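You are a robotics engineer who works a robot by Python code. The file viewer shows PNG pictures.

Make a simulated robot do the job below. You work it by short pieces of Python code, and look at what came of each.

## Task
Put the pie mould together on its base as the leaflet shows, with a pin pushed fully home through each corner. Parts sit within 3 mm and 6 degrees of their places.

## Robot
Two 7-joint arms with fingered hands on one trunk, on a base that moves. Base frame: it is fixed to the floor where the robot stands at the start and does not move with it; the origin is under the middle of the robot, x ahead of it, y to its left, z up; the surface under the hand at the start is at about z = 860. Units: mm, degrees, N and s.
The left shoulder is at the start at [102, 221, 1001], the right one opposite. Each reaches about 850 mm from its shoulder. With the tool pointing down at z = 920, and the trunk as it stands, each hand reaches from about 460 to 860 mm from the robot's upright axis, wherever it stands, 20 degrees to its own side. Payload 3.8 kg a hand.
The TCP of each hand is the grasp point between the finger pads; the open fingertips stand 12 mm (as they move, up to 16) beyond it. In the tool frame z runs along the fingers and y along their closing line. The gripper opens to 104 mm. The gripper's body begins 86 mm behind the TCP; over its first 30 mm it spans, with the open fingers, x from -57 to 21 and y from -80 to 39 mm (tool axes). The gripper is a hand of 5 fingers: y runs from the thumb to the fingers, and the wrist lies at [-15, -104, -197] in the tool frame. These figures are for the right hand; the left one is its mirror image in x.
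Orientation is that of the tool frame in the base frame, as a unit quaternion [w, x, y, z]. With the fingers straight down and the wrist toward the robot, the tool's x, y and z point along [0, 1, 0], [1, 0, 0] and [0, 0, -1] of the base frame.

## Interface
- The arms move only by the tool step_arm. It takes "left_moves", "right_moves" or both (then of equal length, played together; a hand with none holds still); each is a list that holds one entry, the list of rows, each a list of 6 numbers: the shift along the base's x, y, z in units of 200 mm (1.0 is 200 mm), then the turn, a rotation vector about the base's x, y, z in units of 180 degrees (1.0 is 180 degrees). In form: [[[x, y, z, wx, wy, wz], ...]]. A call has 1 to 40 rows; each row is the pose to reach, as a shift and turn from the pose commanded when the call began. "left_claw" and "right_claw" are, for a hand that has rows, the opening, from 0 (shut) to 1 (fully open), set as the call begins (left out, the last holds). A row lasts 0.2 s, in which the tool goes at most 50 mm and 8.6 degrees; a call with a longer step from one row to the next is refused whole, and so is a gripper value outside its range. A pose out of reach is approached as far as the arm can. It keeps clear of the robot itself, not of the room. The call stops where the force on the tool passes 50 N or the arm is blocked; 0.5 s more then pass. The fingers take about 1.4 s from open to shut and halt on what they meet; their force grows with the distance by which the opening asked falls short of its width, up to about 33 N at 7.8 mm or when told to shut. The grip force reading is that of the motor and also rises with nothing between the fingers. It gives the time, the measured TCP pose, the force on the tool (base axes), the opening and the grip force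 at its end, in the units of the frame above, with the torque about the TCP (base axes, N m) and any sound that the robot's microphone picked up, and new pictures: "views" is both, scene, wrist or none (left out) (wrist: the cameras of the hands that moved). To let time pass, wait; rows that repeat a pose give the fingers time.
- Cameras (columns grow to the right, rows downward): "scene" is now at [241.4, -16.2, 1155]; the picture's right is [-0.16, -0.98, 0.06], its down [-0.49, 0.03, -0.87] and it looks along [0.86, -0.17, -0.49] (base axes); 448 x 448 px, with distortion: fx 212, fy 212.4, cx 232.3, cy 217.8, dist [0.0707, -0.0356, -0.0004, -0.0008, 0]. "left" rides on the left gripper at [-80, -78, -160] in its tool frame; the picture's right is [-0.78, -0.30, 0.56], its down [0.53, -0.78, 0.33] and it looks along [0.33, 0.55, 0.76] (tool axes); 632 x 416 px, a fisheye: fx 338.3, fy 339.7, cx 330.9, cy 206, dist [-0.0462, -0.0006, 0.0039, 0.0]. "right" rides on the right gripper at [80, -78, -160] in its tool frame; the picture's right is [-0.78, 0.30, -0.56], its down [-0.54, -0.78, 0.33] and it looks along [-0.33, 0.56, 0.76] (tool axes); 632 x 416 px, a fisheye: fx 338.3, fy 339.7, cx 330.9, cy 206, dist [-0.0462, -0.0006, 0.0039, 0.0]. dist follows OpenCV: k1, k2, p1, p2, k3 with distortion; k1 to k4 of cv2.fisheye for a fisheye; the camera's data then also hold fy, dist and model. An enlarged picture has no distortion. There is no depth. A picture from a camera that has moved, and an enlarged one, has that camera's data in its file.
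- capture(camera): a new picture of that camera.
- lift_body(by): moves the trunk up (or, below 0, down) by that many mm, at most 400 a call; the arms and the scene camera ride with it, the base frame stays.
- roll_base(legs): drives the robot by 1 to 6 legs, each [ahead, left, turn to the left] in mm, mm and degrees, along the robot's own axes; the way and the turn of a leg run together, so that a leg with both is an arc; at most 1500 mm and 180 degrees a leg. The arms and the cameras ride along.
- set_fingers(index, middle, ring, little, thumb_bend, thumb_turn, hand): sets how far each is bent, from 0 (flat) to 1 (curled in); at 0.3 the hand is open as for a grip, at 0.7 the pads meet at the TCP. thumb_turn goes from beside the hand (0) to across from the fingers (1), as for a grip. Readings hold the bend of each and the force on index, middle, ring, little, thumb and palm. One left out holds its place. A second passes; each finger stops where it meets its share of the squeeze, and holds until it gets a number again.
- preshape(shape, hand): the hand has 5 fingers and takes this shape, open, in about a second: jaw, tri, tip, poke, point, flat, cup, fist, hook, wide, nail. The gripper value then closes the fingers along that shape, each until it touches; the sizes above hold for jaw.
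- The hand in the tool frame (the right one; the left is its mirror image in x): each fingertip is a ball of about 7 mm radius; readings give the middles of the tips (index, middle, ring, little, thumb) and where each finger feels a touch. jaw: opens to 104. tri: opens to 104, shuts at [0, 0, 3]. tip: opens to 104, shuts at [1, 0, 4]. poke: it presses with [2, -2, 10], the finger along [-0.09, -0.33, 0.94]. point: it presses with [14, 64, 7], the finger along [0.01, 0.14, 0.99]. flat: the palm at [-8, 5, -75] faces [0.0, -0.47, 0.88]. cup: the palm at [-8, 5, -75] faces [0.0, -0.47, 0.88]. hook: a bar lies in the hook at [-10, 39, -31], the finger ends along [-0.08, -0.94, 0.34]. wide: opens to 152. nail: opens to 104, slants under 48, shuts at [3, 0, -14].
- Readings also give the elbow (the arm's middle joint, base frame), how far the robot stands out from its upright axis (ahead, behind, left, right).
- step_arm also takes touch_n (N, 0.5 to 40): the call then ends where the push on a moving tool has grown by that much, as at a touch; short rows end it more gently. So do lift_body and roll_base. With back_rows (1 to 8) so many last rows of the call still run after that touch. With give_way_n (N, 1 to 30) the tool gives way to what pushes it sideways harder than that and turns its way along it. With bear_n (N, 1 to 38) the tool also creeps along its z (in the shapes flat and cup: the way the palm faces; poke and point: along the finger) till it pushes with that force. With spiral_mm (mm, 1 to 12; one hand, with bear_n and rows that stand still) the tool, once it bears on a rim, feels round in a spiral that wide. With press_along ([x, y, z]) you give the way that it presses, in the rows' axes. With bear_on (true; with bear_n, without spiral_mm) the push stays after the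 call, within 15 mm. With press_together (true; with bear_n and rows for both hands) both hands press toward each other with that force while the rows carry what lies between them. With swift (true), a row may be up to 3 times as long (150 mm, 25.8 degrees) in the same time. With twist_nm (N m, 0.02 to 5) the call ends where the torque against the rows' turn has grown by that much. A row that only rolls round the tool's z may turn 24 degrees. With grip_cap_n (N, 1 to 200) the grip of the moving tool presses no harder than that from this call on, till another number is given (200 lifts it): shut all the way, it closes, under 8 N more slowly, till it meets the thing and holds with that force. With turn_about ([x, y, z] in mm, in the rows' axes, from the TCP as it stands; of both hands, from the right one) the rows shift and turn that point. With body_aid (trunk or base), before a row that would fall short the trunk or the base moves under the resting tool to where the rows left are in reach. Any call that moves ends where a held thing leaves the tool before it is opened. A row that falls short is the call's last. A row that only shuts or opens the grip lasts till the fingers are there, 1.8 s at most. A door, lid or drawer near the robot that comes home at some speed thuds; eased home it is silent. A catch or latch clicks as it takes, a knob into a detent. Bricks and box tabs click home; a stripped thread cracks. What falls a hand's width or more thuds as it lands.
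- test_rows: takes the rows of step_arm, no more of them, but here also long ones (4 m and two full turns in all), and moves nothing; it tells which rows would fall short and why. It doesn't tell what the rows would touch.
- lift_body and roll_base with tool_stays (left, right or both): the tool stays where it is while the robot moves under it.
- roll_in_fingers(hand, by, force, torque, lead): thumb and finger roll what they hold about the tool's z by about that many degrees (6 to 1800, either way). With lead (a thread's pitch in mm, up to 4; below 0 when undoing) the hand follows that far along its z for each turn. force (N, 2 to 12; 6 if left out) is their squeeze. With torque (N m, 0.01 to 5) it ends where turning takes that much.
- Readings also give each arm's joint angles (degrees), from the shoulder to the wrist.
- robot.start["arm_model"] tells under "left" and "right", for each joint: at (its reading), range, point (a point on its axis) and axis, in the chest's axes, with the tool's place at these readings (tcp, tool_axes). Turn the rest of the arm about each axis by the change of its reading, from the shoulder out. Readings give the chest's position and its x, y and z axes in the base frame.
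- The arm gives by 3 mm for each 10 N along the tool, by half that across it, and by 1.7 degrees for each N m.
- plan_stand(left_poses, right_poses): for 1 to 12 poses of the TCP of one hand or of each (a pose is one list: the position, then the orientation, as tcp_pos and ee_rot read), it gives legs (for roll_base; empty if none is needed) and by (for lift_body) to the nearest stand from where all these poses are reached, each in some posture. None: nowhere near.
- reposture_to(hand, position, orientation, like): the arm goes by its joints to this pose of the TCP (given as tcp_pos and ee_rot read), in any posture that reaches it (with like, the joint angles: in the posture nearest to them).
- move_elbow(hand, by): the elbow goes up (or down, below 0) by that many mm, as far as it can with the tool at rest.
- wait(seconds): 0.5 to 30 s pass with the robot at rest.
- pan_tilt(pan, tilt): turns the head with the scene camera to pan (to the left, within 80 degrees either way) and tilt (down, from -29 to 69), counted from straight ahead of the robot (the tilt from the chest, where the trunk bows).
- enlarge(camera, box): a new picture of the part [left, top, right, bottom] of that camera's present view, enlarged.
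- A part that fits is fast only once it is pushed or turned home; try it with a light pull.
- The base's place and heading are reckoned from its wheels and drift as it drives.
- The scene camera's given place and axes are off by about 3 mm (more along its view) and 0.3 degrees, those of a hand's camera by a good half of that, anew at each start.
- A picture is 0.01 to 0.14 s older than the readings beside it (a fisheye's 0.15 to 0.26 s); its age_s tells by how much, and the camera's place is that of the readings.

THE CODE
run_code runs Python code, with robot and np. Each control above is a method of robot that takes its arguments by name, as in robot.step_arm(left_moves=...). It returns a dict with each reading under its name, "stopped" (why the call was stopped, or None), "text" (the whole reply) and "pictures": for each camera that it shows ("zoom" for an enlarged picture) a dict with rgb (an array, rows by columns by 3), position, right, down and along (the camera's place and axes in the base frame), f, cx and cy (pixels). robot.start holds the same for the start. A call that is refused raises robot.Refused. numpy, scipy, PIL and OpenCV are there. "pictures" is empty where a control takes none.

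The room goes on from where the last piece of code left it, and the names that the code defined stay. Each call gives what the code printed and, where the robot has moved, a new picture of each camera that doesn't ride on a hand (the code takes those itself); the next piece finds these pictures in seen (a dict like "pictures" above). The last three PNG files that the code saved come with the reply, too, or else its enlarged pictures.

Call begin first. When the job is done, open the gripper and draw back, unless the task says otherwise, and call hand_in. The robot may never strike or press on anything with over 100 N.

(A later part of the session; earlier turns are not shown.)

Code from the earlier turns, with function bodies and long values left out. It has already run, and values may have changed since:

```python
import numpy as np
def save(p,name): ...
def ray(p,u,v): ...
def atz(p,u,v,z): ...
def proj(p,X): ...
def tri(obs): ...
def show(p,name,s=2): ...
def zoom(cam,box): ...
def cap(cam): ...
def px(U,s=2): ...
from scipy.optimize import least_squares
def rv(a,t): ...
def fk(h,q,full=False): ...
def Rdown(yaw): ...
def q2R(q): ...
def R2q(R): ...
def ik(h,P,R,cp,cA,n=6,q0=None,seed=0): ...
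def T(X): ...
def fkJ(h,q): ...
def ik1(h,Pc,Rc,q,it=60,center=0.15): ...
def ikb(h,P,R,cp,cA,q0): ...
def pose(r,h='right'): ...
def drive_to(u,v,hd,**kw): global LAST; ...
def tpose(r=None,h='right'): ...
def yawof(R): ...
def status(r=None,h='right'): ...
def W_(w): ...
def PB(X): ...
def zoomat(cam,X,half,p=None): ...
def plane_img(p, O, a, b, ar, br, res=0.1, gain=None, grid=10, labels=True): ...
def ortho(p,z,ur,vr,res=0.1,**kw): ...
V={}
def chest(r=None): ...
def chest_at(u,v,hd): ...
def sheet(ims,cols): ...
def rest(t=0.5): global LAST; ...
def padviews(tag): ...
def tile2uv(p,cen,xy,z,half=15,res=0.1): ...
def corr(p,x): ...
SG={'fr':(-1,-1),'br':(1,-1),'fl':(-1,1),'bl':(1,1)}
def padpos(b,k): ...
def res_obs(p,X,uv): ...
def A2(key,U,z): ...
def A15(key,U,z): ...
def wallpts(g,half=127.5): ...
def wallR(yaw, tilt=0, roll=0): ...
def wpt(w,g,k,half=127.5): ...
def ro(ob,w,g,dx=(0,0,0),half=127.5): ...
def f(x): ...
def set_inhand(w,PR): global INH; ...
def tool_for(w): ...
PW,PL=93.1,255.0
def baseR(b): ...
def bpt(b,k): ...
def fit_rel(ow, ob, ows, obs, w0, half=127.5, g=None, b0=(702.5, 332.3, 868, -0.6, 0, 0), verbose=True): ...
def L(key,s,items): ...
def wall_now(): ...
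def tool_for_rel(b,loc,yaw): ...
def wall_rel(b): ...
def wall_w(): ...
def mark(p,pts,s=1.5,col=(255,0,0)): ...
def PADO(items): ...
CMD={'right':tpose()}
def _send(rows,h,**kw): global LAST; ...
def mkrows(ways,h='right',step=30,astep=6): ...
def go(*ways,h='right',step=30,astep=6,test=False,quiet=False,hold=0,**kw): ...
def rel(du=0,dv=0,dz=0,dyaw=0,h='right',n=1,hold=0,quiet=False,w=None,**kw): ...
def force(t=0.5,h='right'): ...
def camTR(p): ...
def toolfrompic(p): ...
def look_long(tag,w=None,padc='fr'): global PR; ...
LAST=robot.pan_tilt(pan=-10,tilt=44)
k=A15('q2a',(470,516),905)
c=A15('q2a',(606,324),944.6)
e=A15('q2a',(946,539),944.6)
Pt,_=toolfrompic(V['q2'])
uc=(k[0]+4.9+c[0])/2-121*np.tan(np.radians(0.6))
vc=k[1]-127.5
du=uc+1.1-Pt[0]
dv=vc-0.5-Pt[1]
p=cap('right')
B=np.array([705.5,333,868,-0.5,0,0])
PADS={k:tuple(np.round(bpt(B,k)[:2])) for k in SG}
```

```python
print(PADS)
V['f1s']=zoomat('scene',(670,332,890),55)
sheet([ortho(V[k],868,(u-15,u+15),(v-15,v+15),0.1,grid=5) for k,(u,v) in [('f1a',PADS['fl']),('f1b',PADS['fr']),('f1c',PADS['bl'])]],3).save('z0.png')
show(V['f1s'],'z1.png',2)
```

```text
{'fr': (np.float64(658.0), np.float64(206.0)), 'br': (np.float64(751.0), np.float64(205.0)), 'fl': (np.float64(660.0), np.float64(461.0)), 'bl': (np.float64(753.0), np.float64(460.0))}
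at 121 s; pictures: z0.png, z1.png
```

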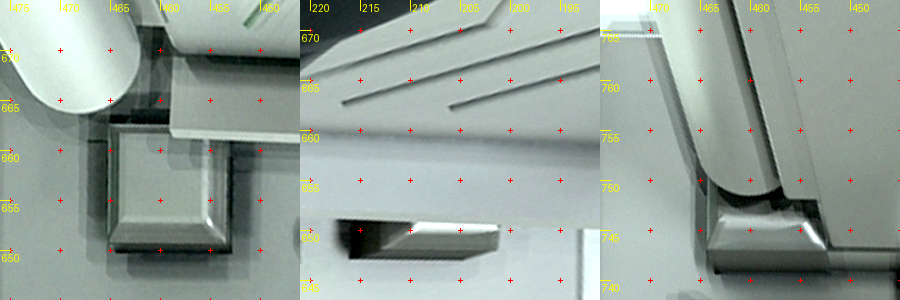

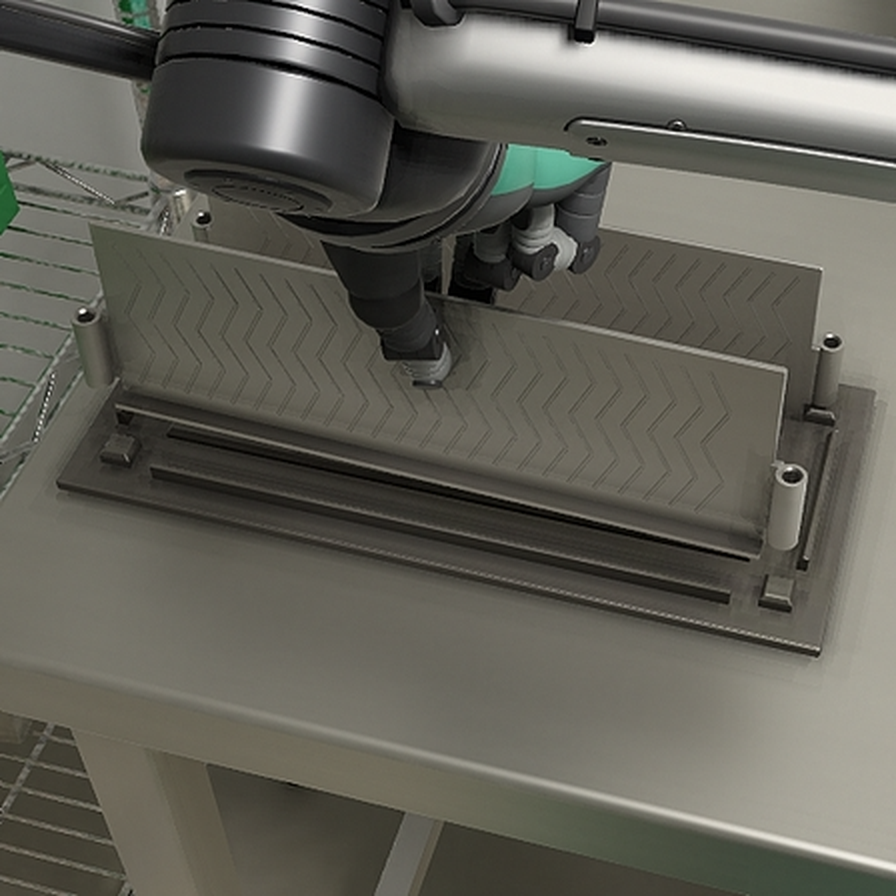

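```python
ow=L('f1a',1.5,dict(K1=(577,467),C1=(709,268),F1=(593,659),J1=(635,619)))+L('f1b',1.5,dict(K2=(597,474),F2=(262,497),J2=(270,429)))
ob=PADO([('f1a','fl',(165,178)),('f1b','fr',(154,188)),('f1c','bl',(165,179))])
ows=L('f1s',2,dict(C1=(91,223),C2=(785,367),K1=(87,314),K2=(792,475)));obs=L('f1s',2,dict(fl=(120,442),fr=(777,586)))
w2,b2=fit_rel(ow,ob,[],[],(660,332,890,-0.6,0,0))
w,b=fit_rel(ow,ob,ows,obs,(660,332,890,-0.6,0,0))
def adopt(w,b,pic):
    # in-hand pose from the picture; base pose re-expressed in the commanded frame
    global B,BC
    Pp,Rp=toolfrompic(pic);set_inhand(w,(Pp,Rp));B=b.copy()
    Pc,Rc=CMD['right'];D=Rc@Rp.T
    BC=(Pc+D@(b[:3]-Pp),D@baseR(b))
def cmd_for(loc,yaw):
    R=BC[1]@wallR(yaw)@INH[1].T;return BC[0]+BC[1]@np.array(loc,float)-R@INH[0],R
adopt(w,b,V['f1']);print(INH[0],CMD['right'][0],cmd_for((-42.1,0,4),0)[0])
```

```text
wall [656.36 332.77 895.2   -2.64   3.66  -0.41] base [702.52 331.64 867.14  -0.65   0.08  -0.06] scene [0. 0. 0. 0. 0. 0.]
res [-0.17 -0.23  0.07 -0.17  0.34  0.12 -0.19  0.29 -0.16  0.29 -0.11 -0.12  0.21 -0.19 -0.02 -0.02  0.01 -0.01  0.01  0.03]
wall in base frame [-46.14   0.64  28.11] yaw -1.99 up [ 3.73  0.36 57.18]
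wall [656.43 332.81 894.94  -2.7    3.79  -0.58] base [702.48 331.67 867.13  -0.68   0.12   0.02] scene [ 0.19  2.77 -7.49 -0.   -0.04 -0.18]
res [-0.14 -0.21 -0.03 -0.21  0.42  0.19 -0.13  0.38 -0.16  0.18 -0.07 -0.09  0.25 -0.17 -0.07 -0.13 -0.07  0.07  0.01 -0.01  0.08 -0.46  0.05  0.51 -0.12  0.26
 -0.3  -0.33 -0.    0.15  0.29 -0.11]
wall in base frame [-46.08   0.65  27.78] yaw -2.03 up [ 3.78  0.57 57.17]
[ 1.   -5.27 59.43] [663. 333. 952.] [663.02 331.81 928.41]
at 121 s; pictures: none, as the robot has not moved
```

```python
go(cmd_for((-42.1,0,14),0),cmd_for((-42.1,0,4),0),step=5,astep=1.5,hold=2);rest()
look_long('f2',padc='bl')
PADS={k:tuple(np.round(bpt(B,k)[:2])) for k in SG}
sheet([ortho(V[k],868,(u-15,u+15),(v-15,v+15),0.1,grid=5) for k,(u,v) in [('f2a',PADS['fl']),('f2b',PADS['fr']),('f2c',PADS['bl'])]],3).save('z2.png')
```

```text
P [661.8  332.41 930.2 ] yaw 1.39 zax [  3.75   0.65 -57.17] F [-0.27 -0.42 -1.6 ] M [-0.03  0.02  0.01] w 0.0 gf 29.9 stop None
   q [71.1, 24.4, -82.6, 100.2, 28.7, -95.0, 94.6] elb [ 564.25  -13.46 1123.6 ] ff [12.1, 15.1, 0.0, 0.1, 27.1, 0.0]
{'K1': (578, 491), 'C1': (710, 293), 'F1': (598, 684), 'J1': (636, 646), 'fl': (586, 659)}
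{'K2': (595, 407), 'C2': (916, 299), 'F2': (269, 427), 'J2': (280, 360), 'fr': (289, 421)}
at 123 s; pictures: scene, z0.png, z1.png, z2.png
```

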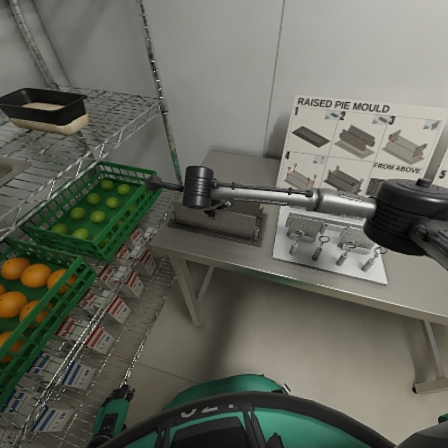

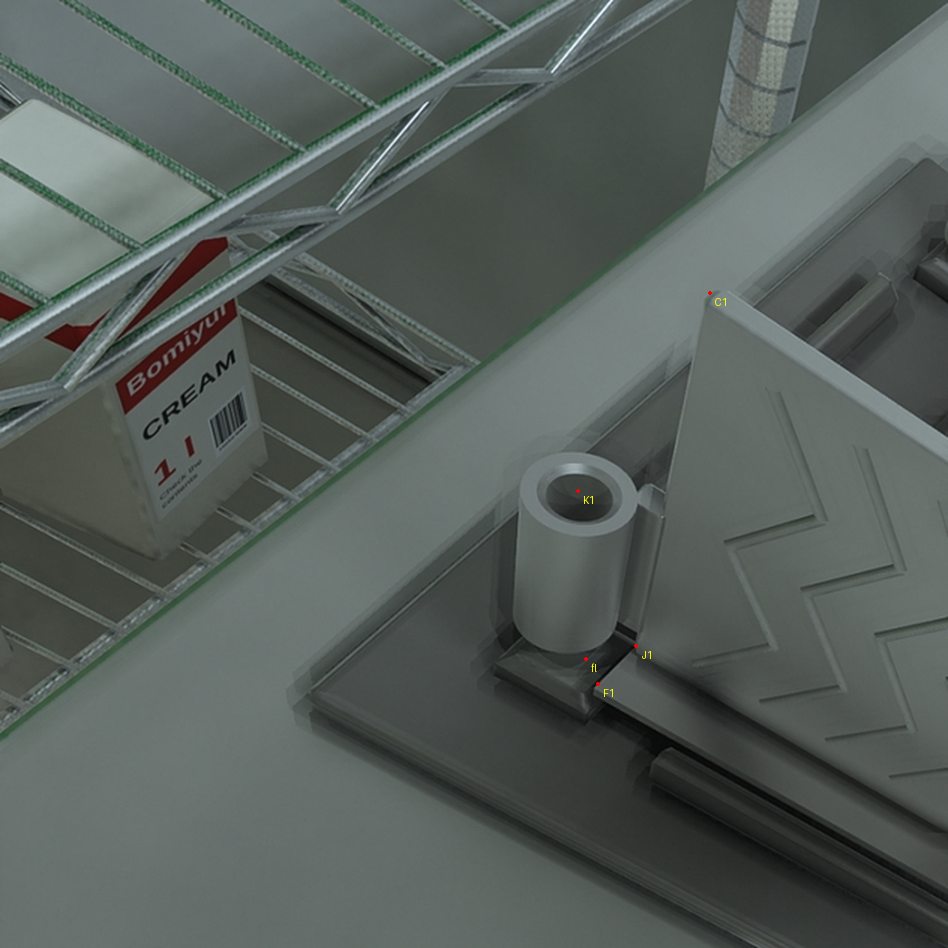

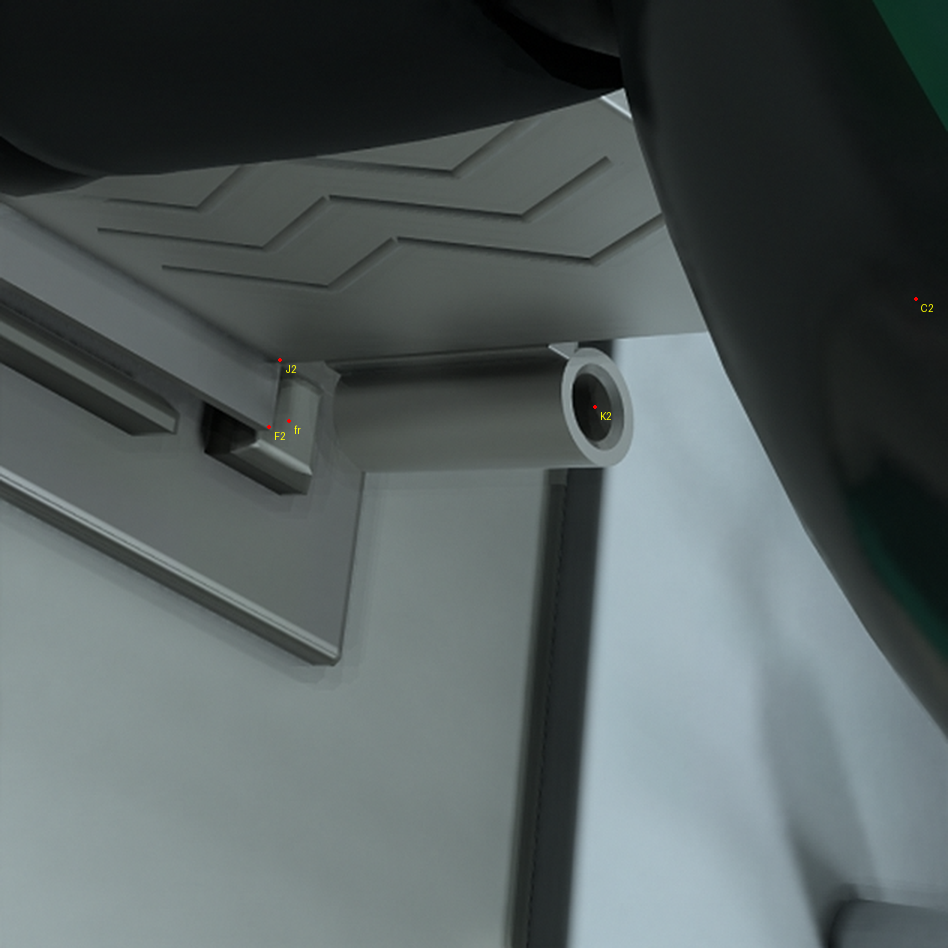

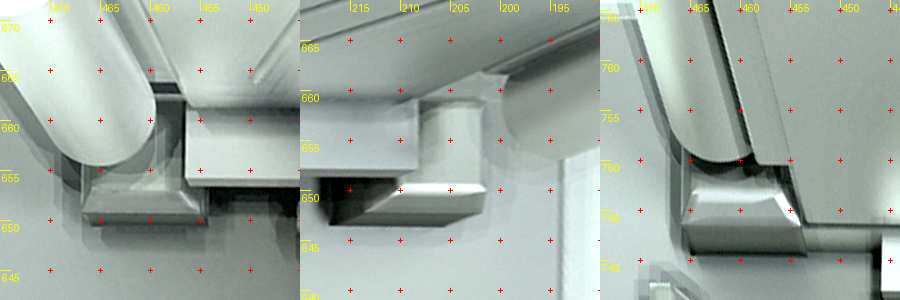

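```python
ow=L('f2a',1.5,dict(K1=(579,494),C1=(712,295),F1=(594,689),J1=(636,648)))+L('f2b',1.5,dict(K2=(597,407),F2=(272,430),J2=(280,362)))
ob=PADO([('f2a','fl',(139,149)),('f2b','fr',(141.5,147)),('f2c','bl',(141,155))])
w,b=fit_rel(ow,ob,[],[],(660,332,872,-0.6,0,0));adopt(w,b,V['f2'])
def seat(loc,yaw,zs=(2,-1,-3,-4.2,-5.2,-6.2,-7.2),thr=2):
    for z in zs:
        go(cmd_for((loc[0],loc[1],z),yaw),step=1.5,astep=1,quiet=True);print(z,end='');F=force()
        if F[2]>thr or np.hypot(F[0],F[1])>3: break
    return F
seat((-42.0,0),0)
look_long('f3',padc='bl')
sheet([ortho(V[k],868,(u-15,u+15),(v-15,v+15),0.1,grid=5) for k,(u,v) in [('f3a',PADS['fl']),('f3b',PADS['fr']),('f3c',PADS['bl'])]],3).save('z2.png')
```

```text
wall [659.31 334.33 872.65  -0.5    0.46   0.05] base [702.19 332.97 868.24  -0.65  -0.    -0.07] scene [0. 0. 0. 0. 0. 0.]
res [-0.13 -0.04  0.07 -0.01  0.33 -0.16 -0.27  0.21  0.    0.03 -0.12 -0.08  0.12  0.05  0.13 -0.02  0.    0.06 -0.15 -0.03]
wall in base frame [-42.88   0.86   4.46] yaw 0.16 up [ 0.53 -0.05 57.3 ]
2   mean F [-0.37 -0.15 -2.15] M [ 0.05 -0.01  0.05] z 927.4 []
-1   mean F [-0.17  0.08 -1.81] M [-0.01  0.03  0.  ] z 923.2 []
-3   mean F [-0.21 -0.01 -0.33] M [ 0.08 -0.    0.03] z 923.1 []
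-4.2   mean F [0.2  0.   0.33] M [0.01 0.   0.02] z 923.0 []
-5.2   mean F [0.64 1.08 4.28] M [0.02 0.03 0.02] z 922.8 []
{'K1': (578, 494), 'C1': (713, 295), 'F1': (596, 688), 'J1': (634, 649), 'fl': (557, 627)}
{'K2': (597, 407), 'C2': (918, 297), 'F2': (271, 429), 'J2': (281, 363), 'fr': (336, 434)}
at 129 s; pictures: scene, z0.png, z1.png, z2.png
```

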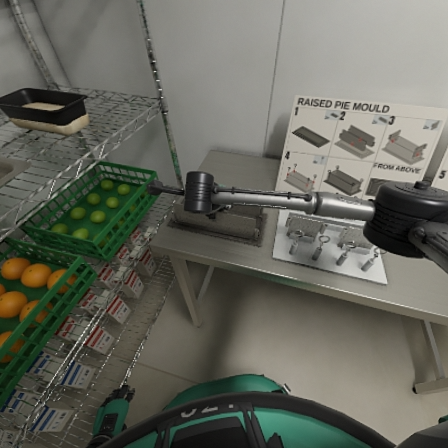

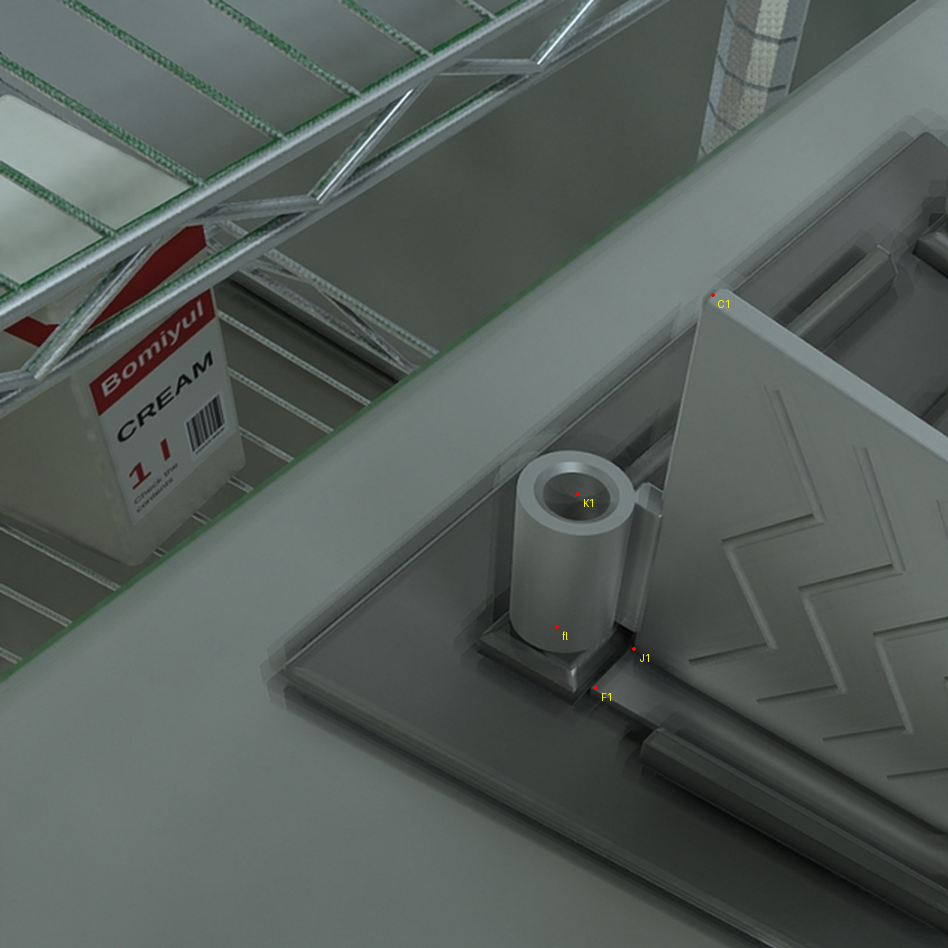

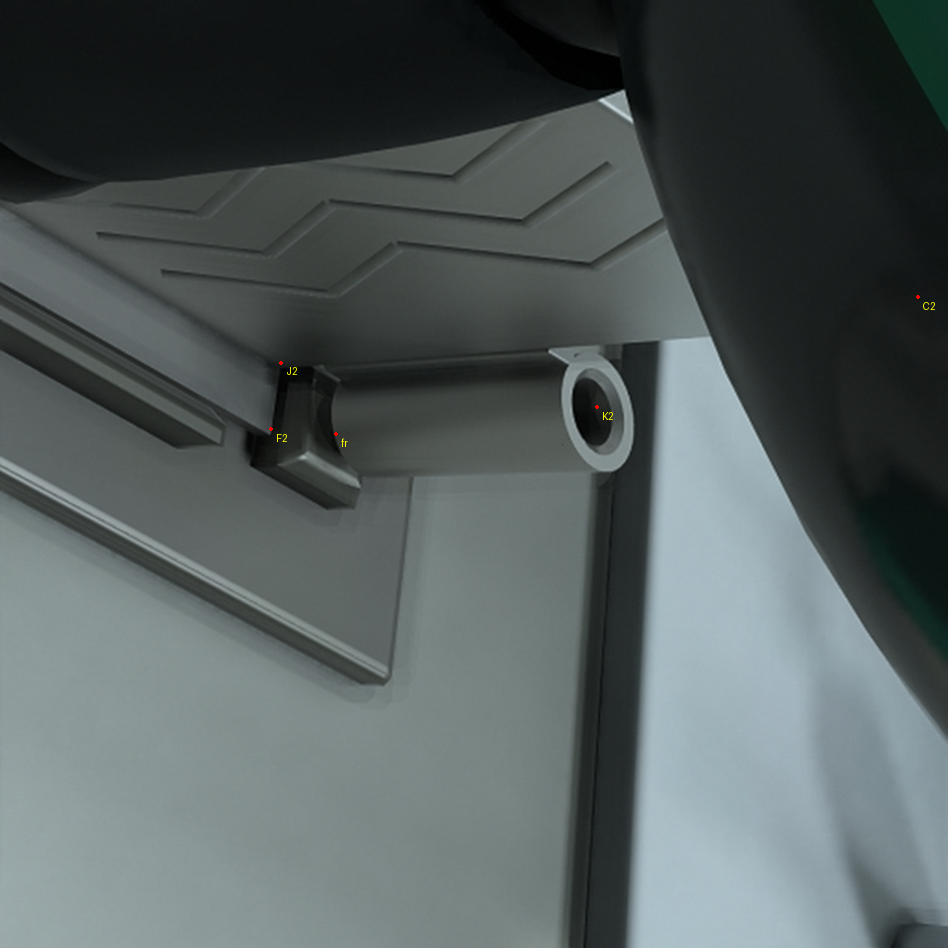

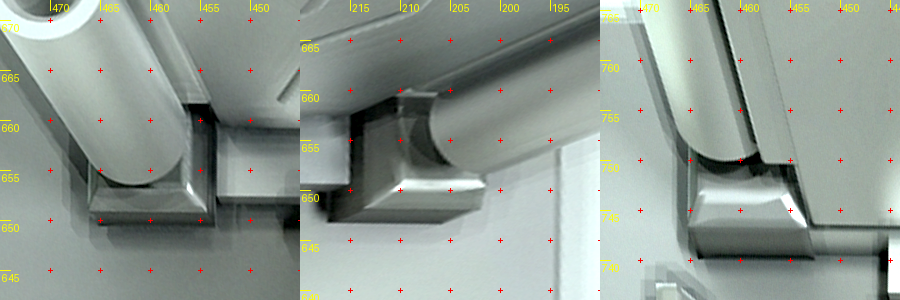

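```python
ow=L('f3a',1.5,dict(K1=(576,493),C1=(712,294),F1=(591,690),J1=(635,649)))+L('f3b',1.5,dict(K2=(597,412),F2=(271,434),J2=(280,366)))
ob=PADO([('f3a','fl',(147,147)),('f3b','fr',(143,143)),('f3c','bl',(147,157))])
w,b=fit_rel(ow,ob,[],[],(660,332,864,-0.6,0,0))
d=baseR(b).T@(w[:3]-b[:3])
if abs(d[2]+4.4)<0.9 and abs(d[0]+42)<1.2:
    B=b.copy();rel(dz=1,quiet=True)
    rel(right_claw=0.22,hold=5)
    rel(dz=50,n=4,quiet=True)
    go((690,300,1030,15),(720,150,1030,10))
    show(zoomat('scene',(705,332,890),55),'z0.png',2)
```

```text
wall [661.06 332.95 863.94  -0.38  -0.21   0.1 ] base [702.69 332.39 867.68  -0.59  -0.    -0.02] scene [0. 0. 0. 0. 0. 0.]
res [ 0.01  0.08  0.02  0.02  0.41 -0.23 -0.47  0.12  0.04 -0.02 -0.06 -0.04  0.05  0.07  0.04 -0.    0.    0.02 -0.04 -0.01]
wall in base frame [-41.63   0.12  -3.73] yaw 0.21 up [-0.19 -0.11 57.3 ]
P [661.64 330.86 922.8 ] yaw 1.40 zax [  4.39   0.36 -57.13] F [ 0.34  0.24 -0.5 ] M [0.05 0.05 0.04] w 24.8 gf 0.1 stop None
   q [70.4, 24.2, -83.3, 99.6, 27.2, -94.5, 94.9] elb [ 562.62  -15.36 1117.2 ] ff [0.0, 0.0, 0.0, 0.0, 0.0, 0.0]
P [ 718.86  149.9  1031.1 ] yaw 10.33 zax [  0.21   0.14 -57.3 ] F [-0.43  0.58 -0.2 ] M [ 0.   -0.01 -0.01] w 24.8 gf 0.1 stop None
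   q [72.8, 62.1, -66.4, 120.0, 49.6, -84.8, 67.8] elb [ 530.88 -198.86 1180.2 ] ff [0.0, 0.0, 0.0, 0.0, 0.0, 0.0]
at 136 s; pictures: scene, z0.png
```

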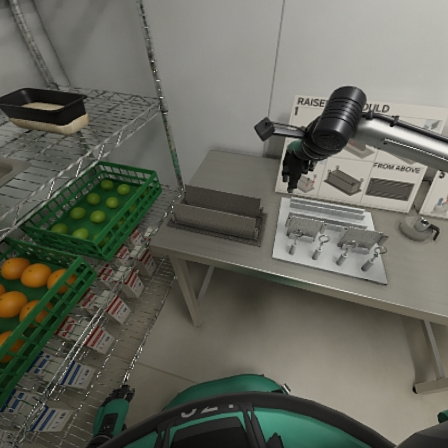

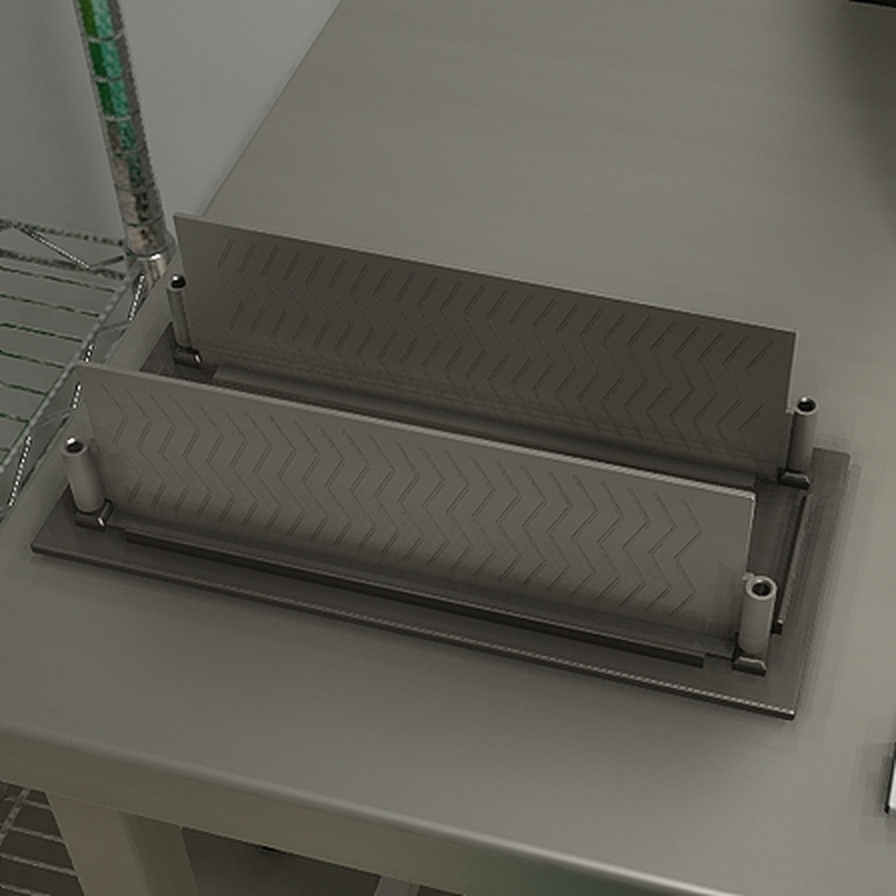

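```python
go((692,-57,1000,-0.7),right_claw=0.28,hold=2);rest()
p=cap('right');V['e1']=p
V['e1a']=zoomat('right',(692,-57,905),75,p);V['e1b']=zoomat('right',(692,84,905),85,p)
show(p,'z0.png',1.5);show(V['e1a'],'z1.png',1.5);show(V['e1b'],'z2.png',1.5)
```

```text
P [ 690.69  -55.77 1002.5 ] yaw -0.63 zax [  0.09  -0.07 -57.3 ] F [ 0.07 -1.04 -0.8 ] M [ 0.02 -0.05  0.01] w 30.7 gf 0.1 stop None
   q [66.0, 104.9, -70.5, 134.0, 55.5, -61.2, 66.8] elb [ 370.4  -314.18 1257.2 ] ff [0.0, 0.1, 0.0, 0.0, 0.0, 0.1]
at 139 s; pictures: scene, z0.png, z1.png, z2.png
```

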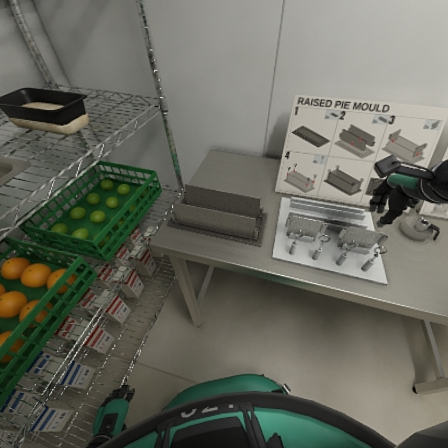

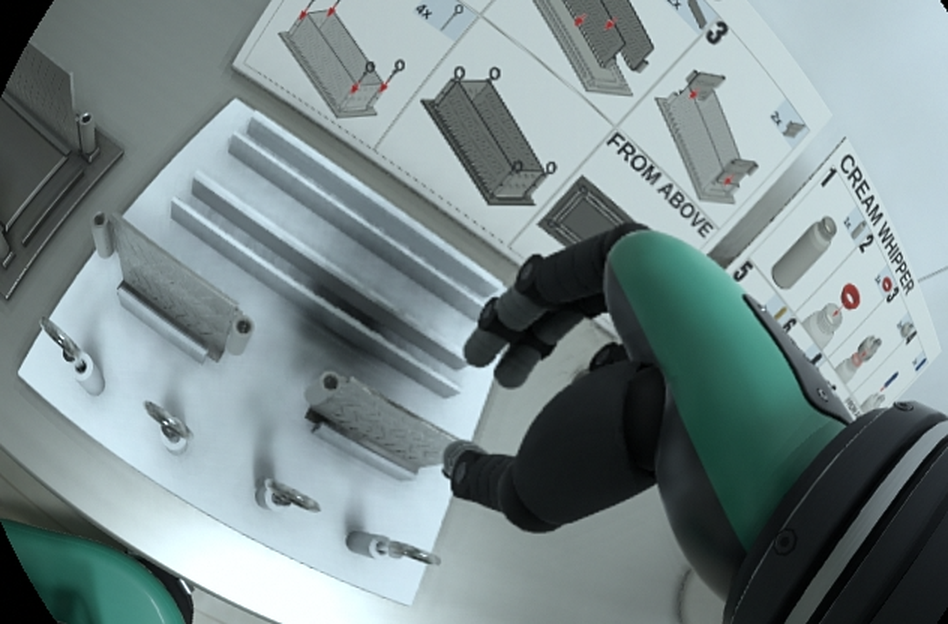

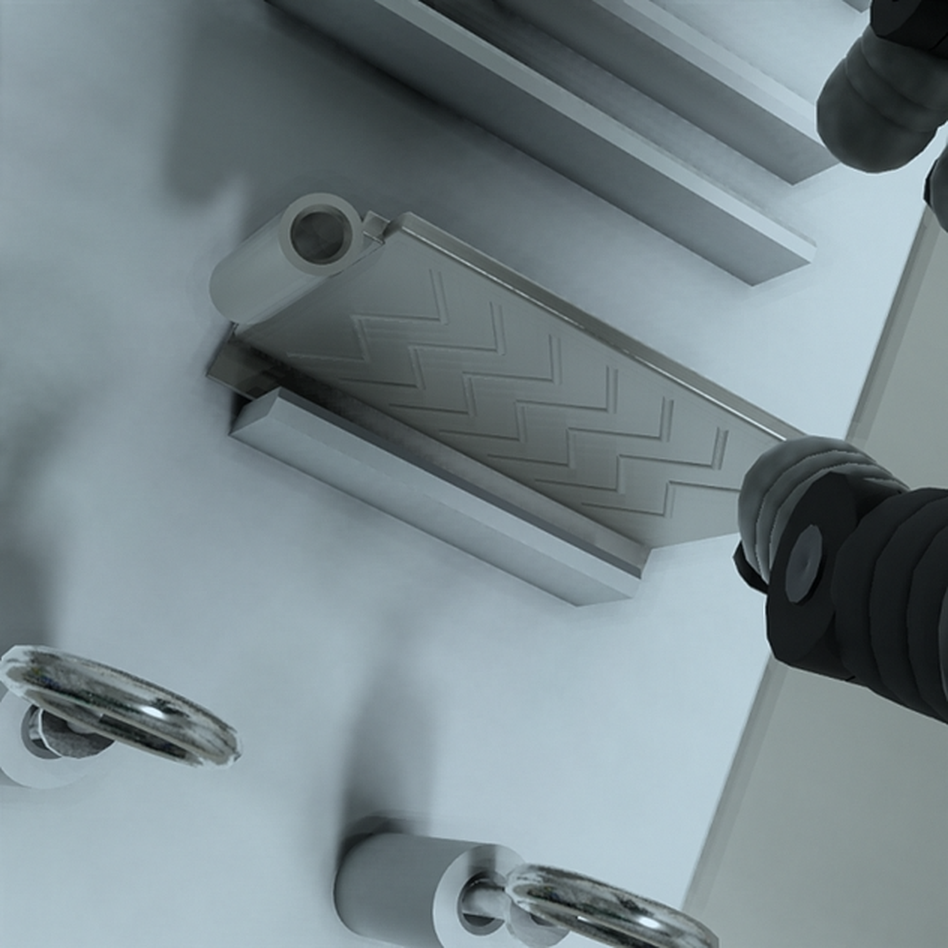

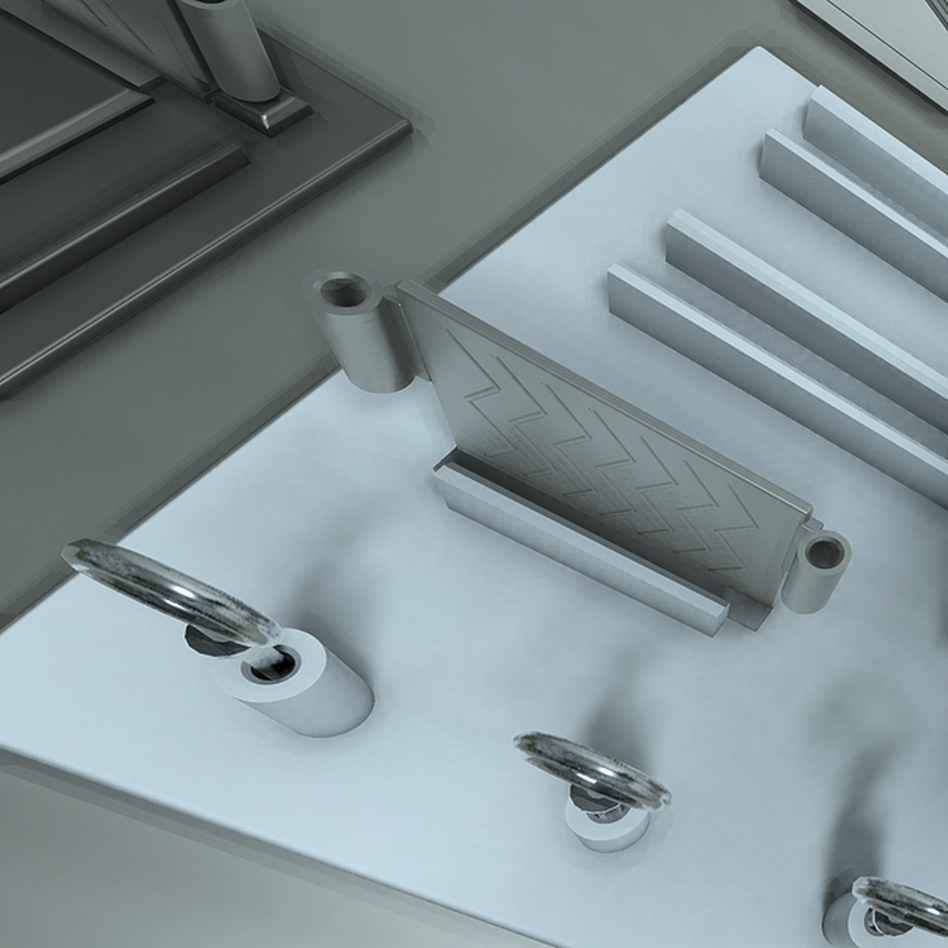

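```python
HS=PW/2
oA=[('e1b',1.5,k,U) for k,U in dict(K1=(344,289),K2=(826,550),C1=(401,282),C2=(810,507),F1=(433,469),F2=(756,629),J1=(456,446),J2=(772,608)).items()]
oB=[('e1a',1.5,k,U) for k,U in dict(K1=(321,234),C1=(403,215),F1=(207,373),J1=(234,337),J2=(651,549)).items()]
oA2=[('q1b',1.5,k,U) for k,U in dict(K1=(587,398),C1=(662,384),F1=(663,472),J1=(684,447)).items()]
def f(x):
    g=x[:5]
    return np.concatenate([ro(oA,np.r_[x[5:9],0,0],g,half=HS),ro(oB,np.r_[x[9:11],x[7],x[11],0,0],g,half=HS),ro(oA2,np.r_[x[12:15],x[8],0,0],g,half=HS),[(x[7]-866.5)/1.5*0.2,(x[14]-866.5)/1.5*0.2]])
s=least_squares(f,np.r_[78,73,4.9,8.4,7, 692,84,866,-0.7, 690,-57,-0.7, 692,84,866]);x=s.x
print('geom',x[:5],'A',x[5:9],'B',x[9:12],'A2',x[12:]);print(s.fun)
GS=x[:5];wA=np.r_[x[5:9],0,0];wB=np.r_[x[9:11],x[7],x[11],0,0];print(toolfrompic(V['e1'])[0],yawof(toolfrompic(V['e1'])[1]),CMD['right'][0])
```

```text
geom [78.29 72.76  4.46  8.18  6.89] A [694.8   83.68 867.33  -0.38] B [693.28 -57.87  -0.51] A2 [692.34  83.44 865.3 ]
[-0.18  0.09 -0.1   0.04 -0.5  -0.2   0.21  0.49  0.41 -0.42 -0.01 -0.24  0.32  0.43 -0.11 -0.16 -0.1  -0.35 -0.41  0.34  0.61  0.25 -0.18 -0.28  0.04  0.05
  0.1  -0.03 -1.17  0.3  -0.08  0.88  1.17 -1.17  0.11 -0.16]
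[ 691.71  -58.02 1003.82] -0.6505615825986184 [ 692.  -57. 1000.]
at 139 s; pictures: none, as the robot has not moved
```

```python
rel(du=2.7,dv=-0.4,dz=-40,n=3,quiet=True)
rel(dz=-35,n=4,touch_n=6);rest()
p=cap('right');V['e2']=p;V['e2a']=zoomat('right',(692,-45,905),90,p)
mark(V['e2a'],{k:wpt(wB,GS,k,HS) for k in wallpts(GS)}).save('z0.png');print(toolfrompic(p)[0])
```

```text
P [694.08 -56.52 926.7 ] yaw -0.63 zax [  0.12  -0.23 -57.3 ] F [-1.23 -0.14  0.5 ] M [-0.01  0.02  0.01] w 30.7 gf 0.0 stop None
   q [59.1, 99.9, -77.9, 129.8, 41.0, -54.1, 76.0] elb [ 394.9  -308.87 1246.3 ] ff [0.0, 0.1, 0.1, 0.0, 0.0, 0.0]
{'K1': (391, 236), 'C1': (485, 221), 'F1': (216, 428), 'F2': (660, 665), 'J1': (238, 386), 'J2': (673, 624)}
[693.77 -56.51 927.53]
at 142 s; pictures: scene, z0.png
```

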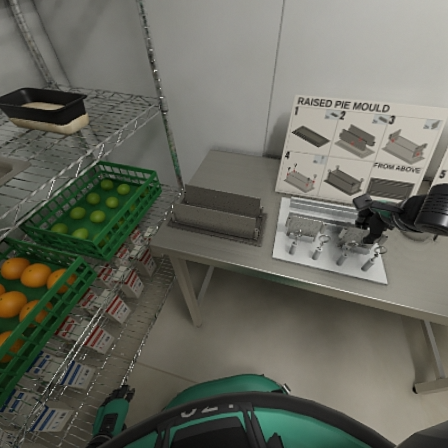

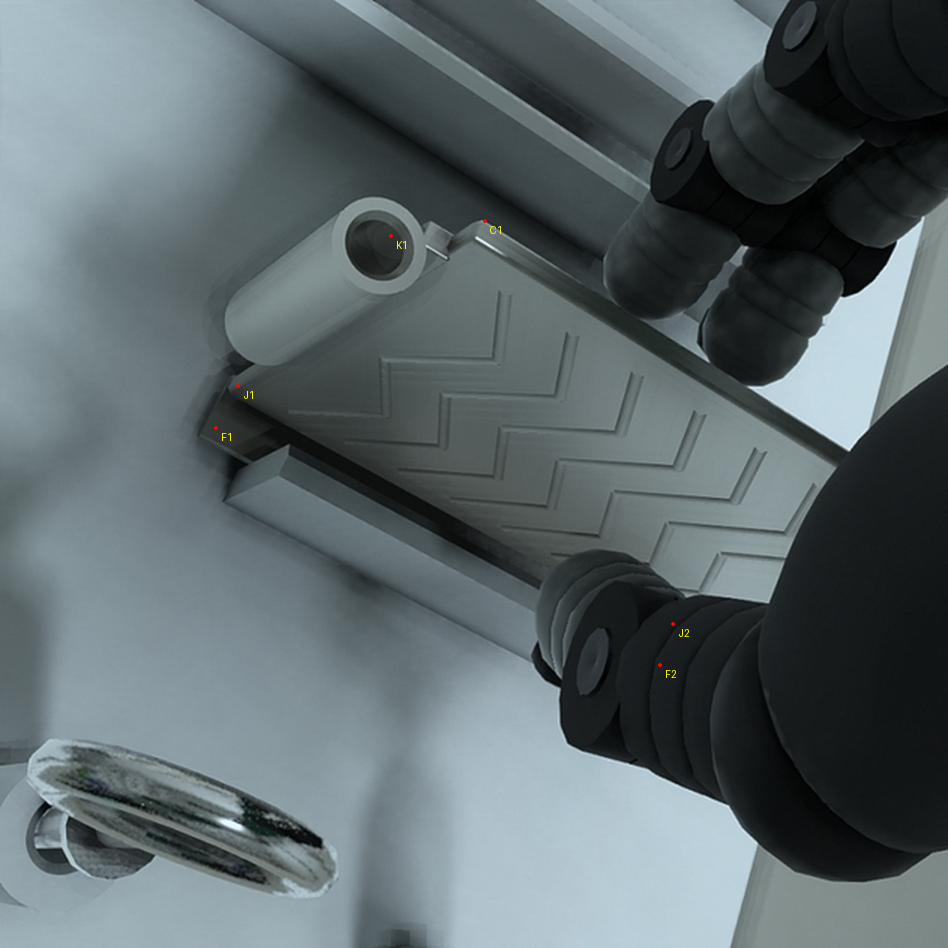

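```python
oB2=[('e2a',1.5,k,U) for k,U in dict(K1=(380,246),C1=(476,226),F1=(200,433),J1=(228,389)).items()]
s=least_squares(lambda x:ro(oB2,np.r_[x,-0.5,0,0],GS,half=HS),wB[:3]);print(s.x,s.fun)
Pt,_=toolfrompic(V['e2']);du=s.x[0]+1.1-Pt[0];dv=s.x[1]-0.3-Pt[1];print(du,dv)
assert abs(du)<3 and abs(dv)<4
rel(du=du,dv=dv,hold=1,quiet=True)
rel(right_claw=0.0,hold=6,grip_cap_n=30);print(LAST['right_fingertips'])
rel(dz=12,n=3,quiet=True);rel(dz=25,n=3);force();print(LAST['right_fingertips'])
p=cap('right');show(p,'z0.png',1.5)
```

```text
[691.11 -56.44 869.26] [-0.13 -0.49 -0.22 -0.08  0.55  0.16 -0.22  0.38]
-1.5611957918908956 -0.22550581905641565
P [691.89 -56.38 926.1 ] yaw -0.63 zax [  0.28  -0.2  -57.3 ] F [ 1.41 -0.32 -0.2 ] M [-0.02 -0.06  0.03] w 0.0 gf 29.2 stop None
   q [59.0, 100.0, -78.0, 130.1, 40.6, -54.1, 76.4] elb [ 394.9  -308.87 1246.3 ] ff [13.3, 14.4, 0.1, 0.0, 26.7, 0.1]
[[9.0, 4.6, 3.4], [-7.7, 4.3, 2.3], [-25.1, -5.9, -65.4], [-36.9, -5.5, -71.1], [0.3, -7.2, 2.6]]
P [691.56 -56.08 964.1 ] yaw -0.73 zax [  0.35  -0.1  -57.3 ] F [-0.22  0.02  0.1 ] M [-0.01 -0.04 -0.03] w 0.0 gf 29.9 stop None
   q [61.3, 102.9, -73.5, 132.4, 48.1, -57.2, 71.6] elb [ 384.88 -312.34 1253.  ] ff [13.3, 13.6, 0.0, 0.0, 27.0, 0.0]
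   mean F [-0.17  0.21 -1.01] M [-0.02  0.    0.01] z 963.9 []
[[7.4, 4.9, 3.5], [-8.7, 4.4, 3.1], [-24.7, -4.3, -66.0], [-36.9, -5.5, -71.1], [0.3, -7.2, 2.6]]
at 149 s; pictures: scene, z0.png
```

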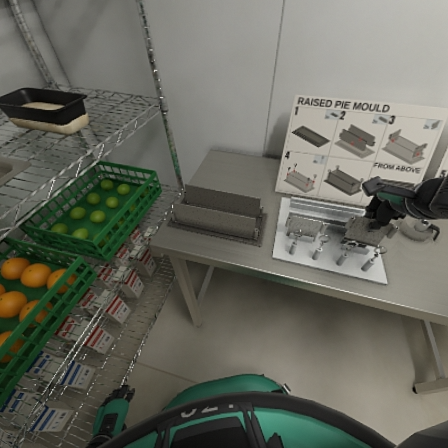

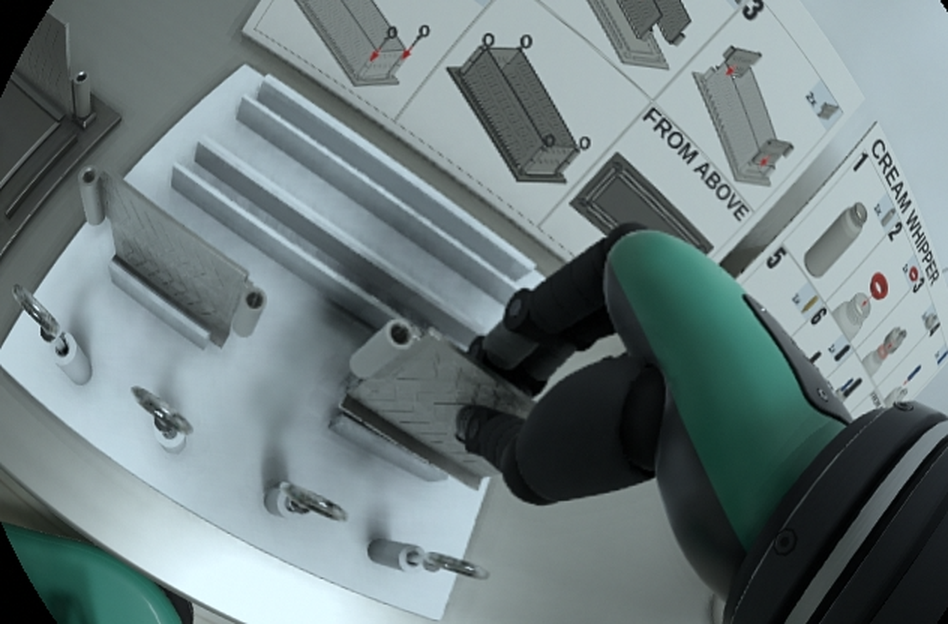

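```python
set_inhand((692-5,-57,1000-60,-0.6,3.8,0),(np.array([692,-57,1000.]),Rdown(-0.6)))
ways=[(705,-50,1040,-0.6),(720,100,1040,50),tool_for((701.4,209.3,975,89.4,0,0)),tool_for((701.4,209.3,955,89.4,0,0))]
assert go(*ways,step=25,test=True)
go(*ways,step=25);rest()
def basepts():
    d={k:bpt(B,k) for k in SG};d.update({'k'+k:bpt(B,k)+[0,0,34.3] for k in SG});return d
def look_short(tag,half=80,scene=True):
    p=cap('right');V[tag]=p;PR=toolfrompic(p);Pw=PR[0]+PR[1]@INH[0];Rw=PR[1]@INH[1]
    w=np.r_[Pw,least_squares(lambda a:(wallR(*a)-Rw).ravel(),[yawof(Rw),0,0]).x];V[tag+'w']=w
    V[tag+'a']=zoomat('right',Pw+Rw@[8,-5,28],half,p)
    pts={k:wpt(w,GS,k,HS) for k in wallpts(GS)};pts.update(basepts())
    mark(V[tag+'a'],pts,2).save('z0.png')
    if scene:
        V[tag+'s']=zoomat('scene',Pw+[0,0,10],38);mark(V[tag+'s'],pts,2).save('z1.png')
    return p
p=look_short('g1',100);show(p,'z2.png',1.5)
```

```text
every row is in reach
P [ 701.   212.1 1016.8] yaw 89.38 zax [ -0.     3.95 -57.16] F [ 0.13 -0.06 -0.6 ] M [ 0.01 -0.01  0.  ] w 0.0 gf 29.9 stop None
   q [70.1, 58.0, -63.9, 99.9, 98.8, -61.5, -31.0] elb [ 539.85 -181.88 1168.9 ] ff [13.5, 13.4, 0.0, 0.0, 26.9, 0.0]
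{'K1': (577, 243), 'C1': (684, 223), 'F1': (363, 499), 'F2': (881, 773), 'J1': (388, 450), 'J2': (895, 725), 'fr': (141, 620), 'br': (635, 856), 'kfr': (200, 574), 'kbr': (730, 836)}
{'K1': (472, 376), 'K2': (541, 104), 'C1': (458, 329), 'C2': (519, 98), 'F1': (456, 602), 'F2': (512, 369), 'J1': (426, 596), 'J2': (484, 364), 'fr': (409, 872), 'br': (471, 603), 'kfr': (422, 784), 'kbr': (485, 513)}
at 154 s; pictures: scene, z0.png, z1.png, z2.png
```

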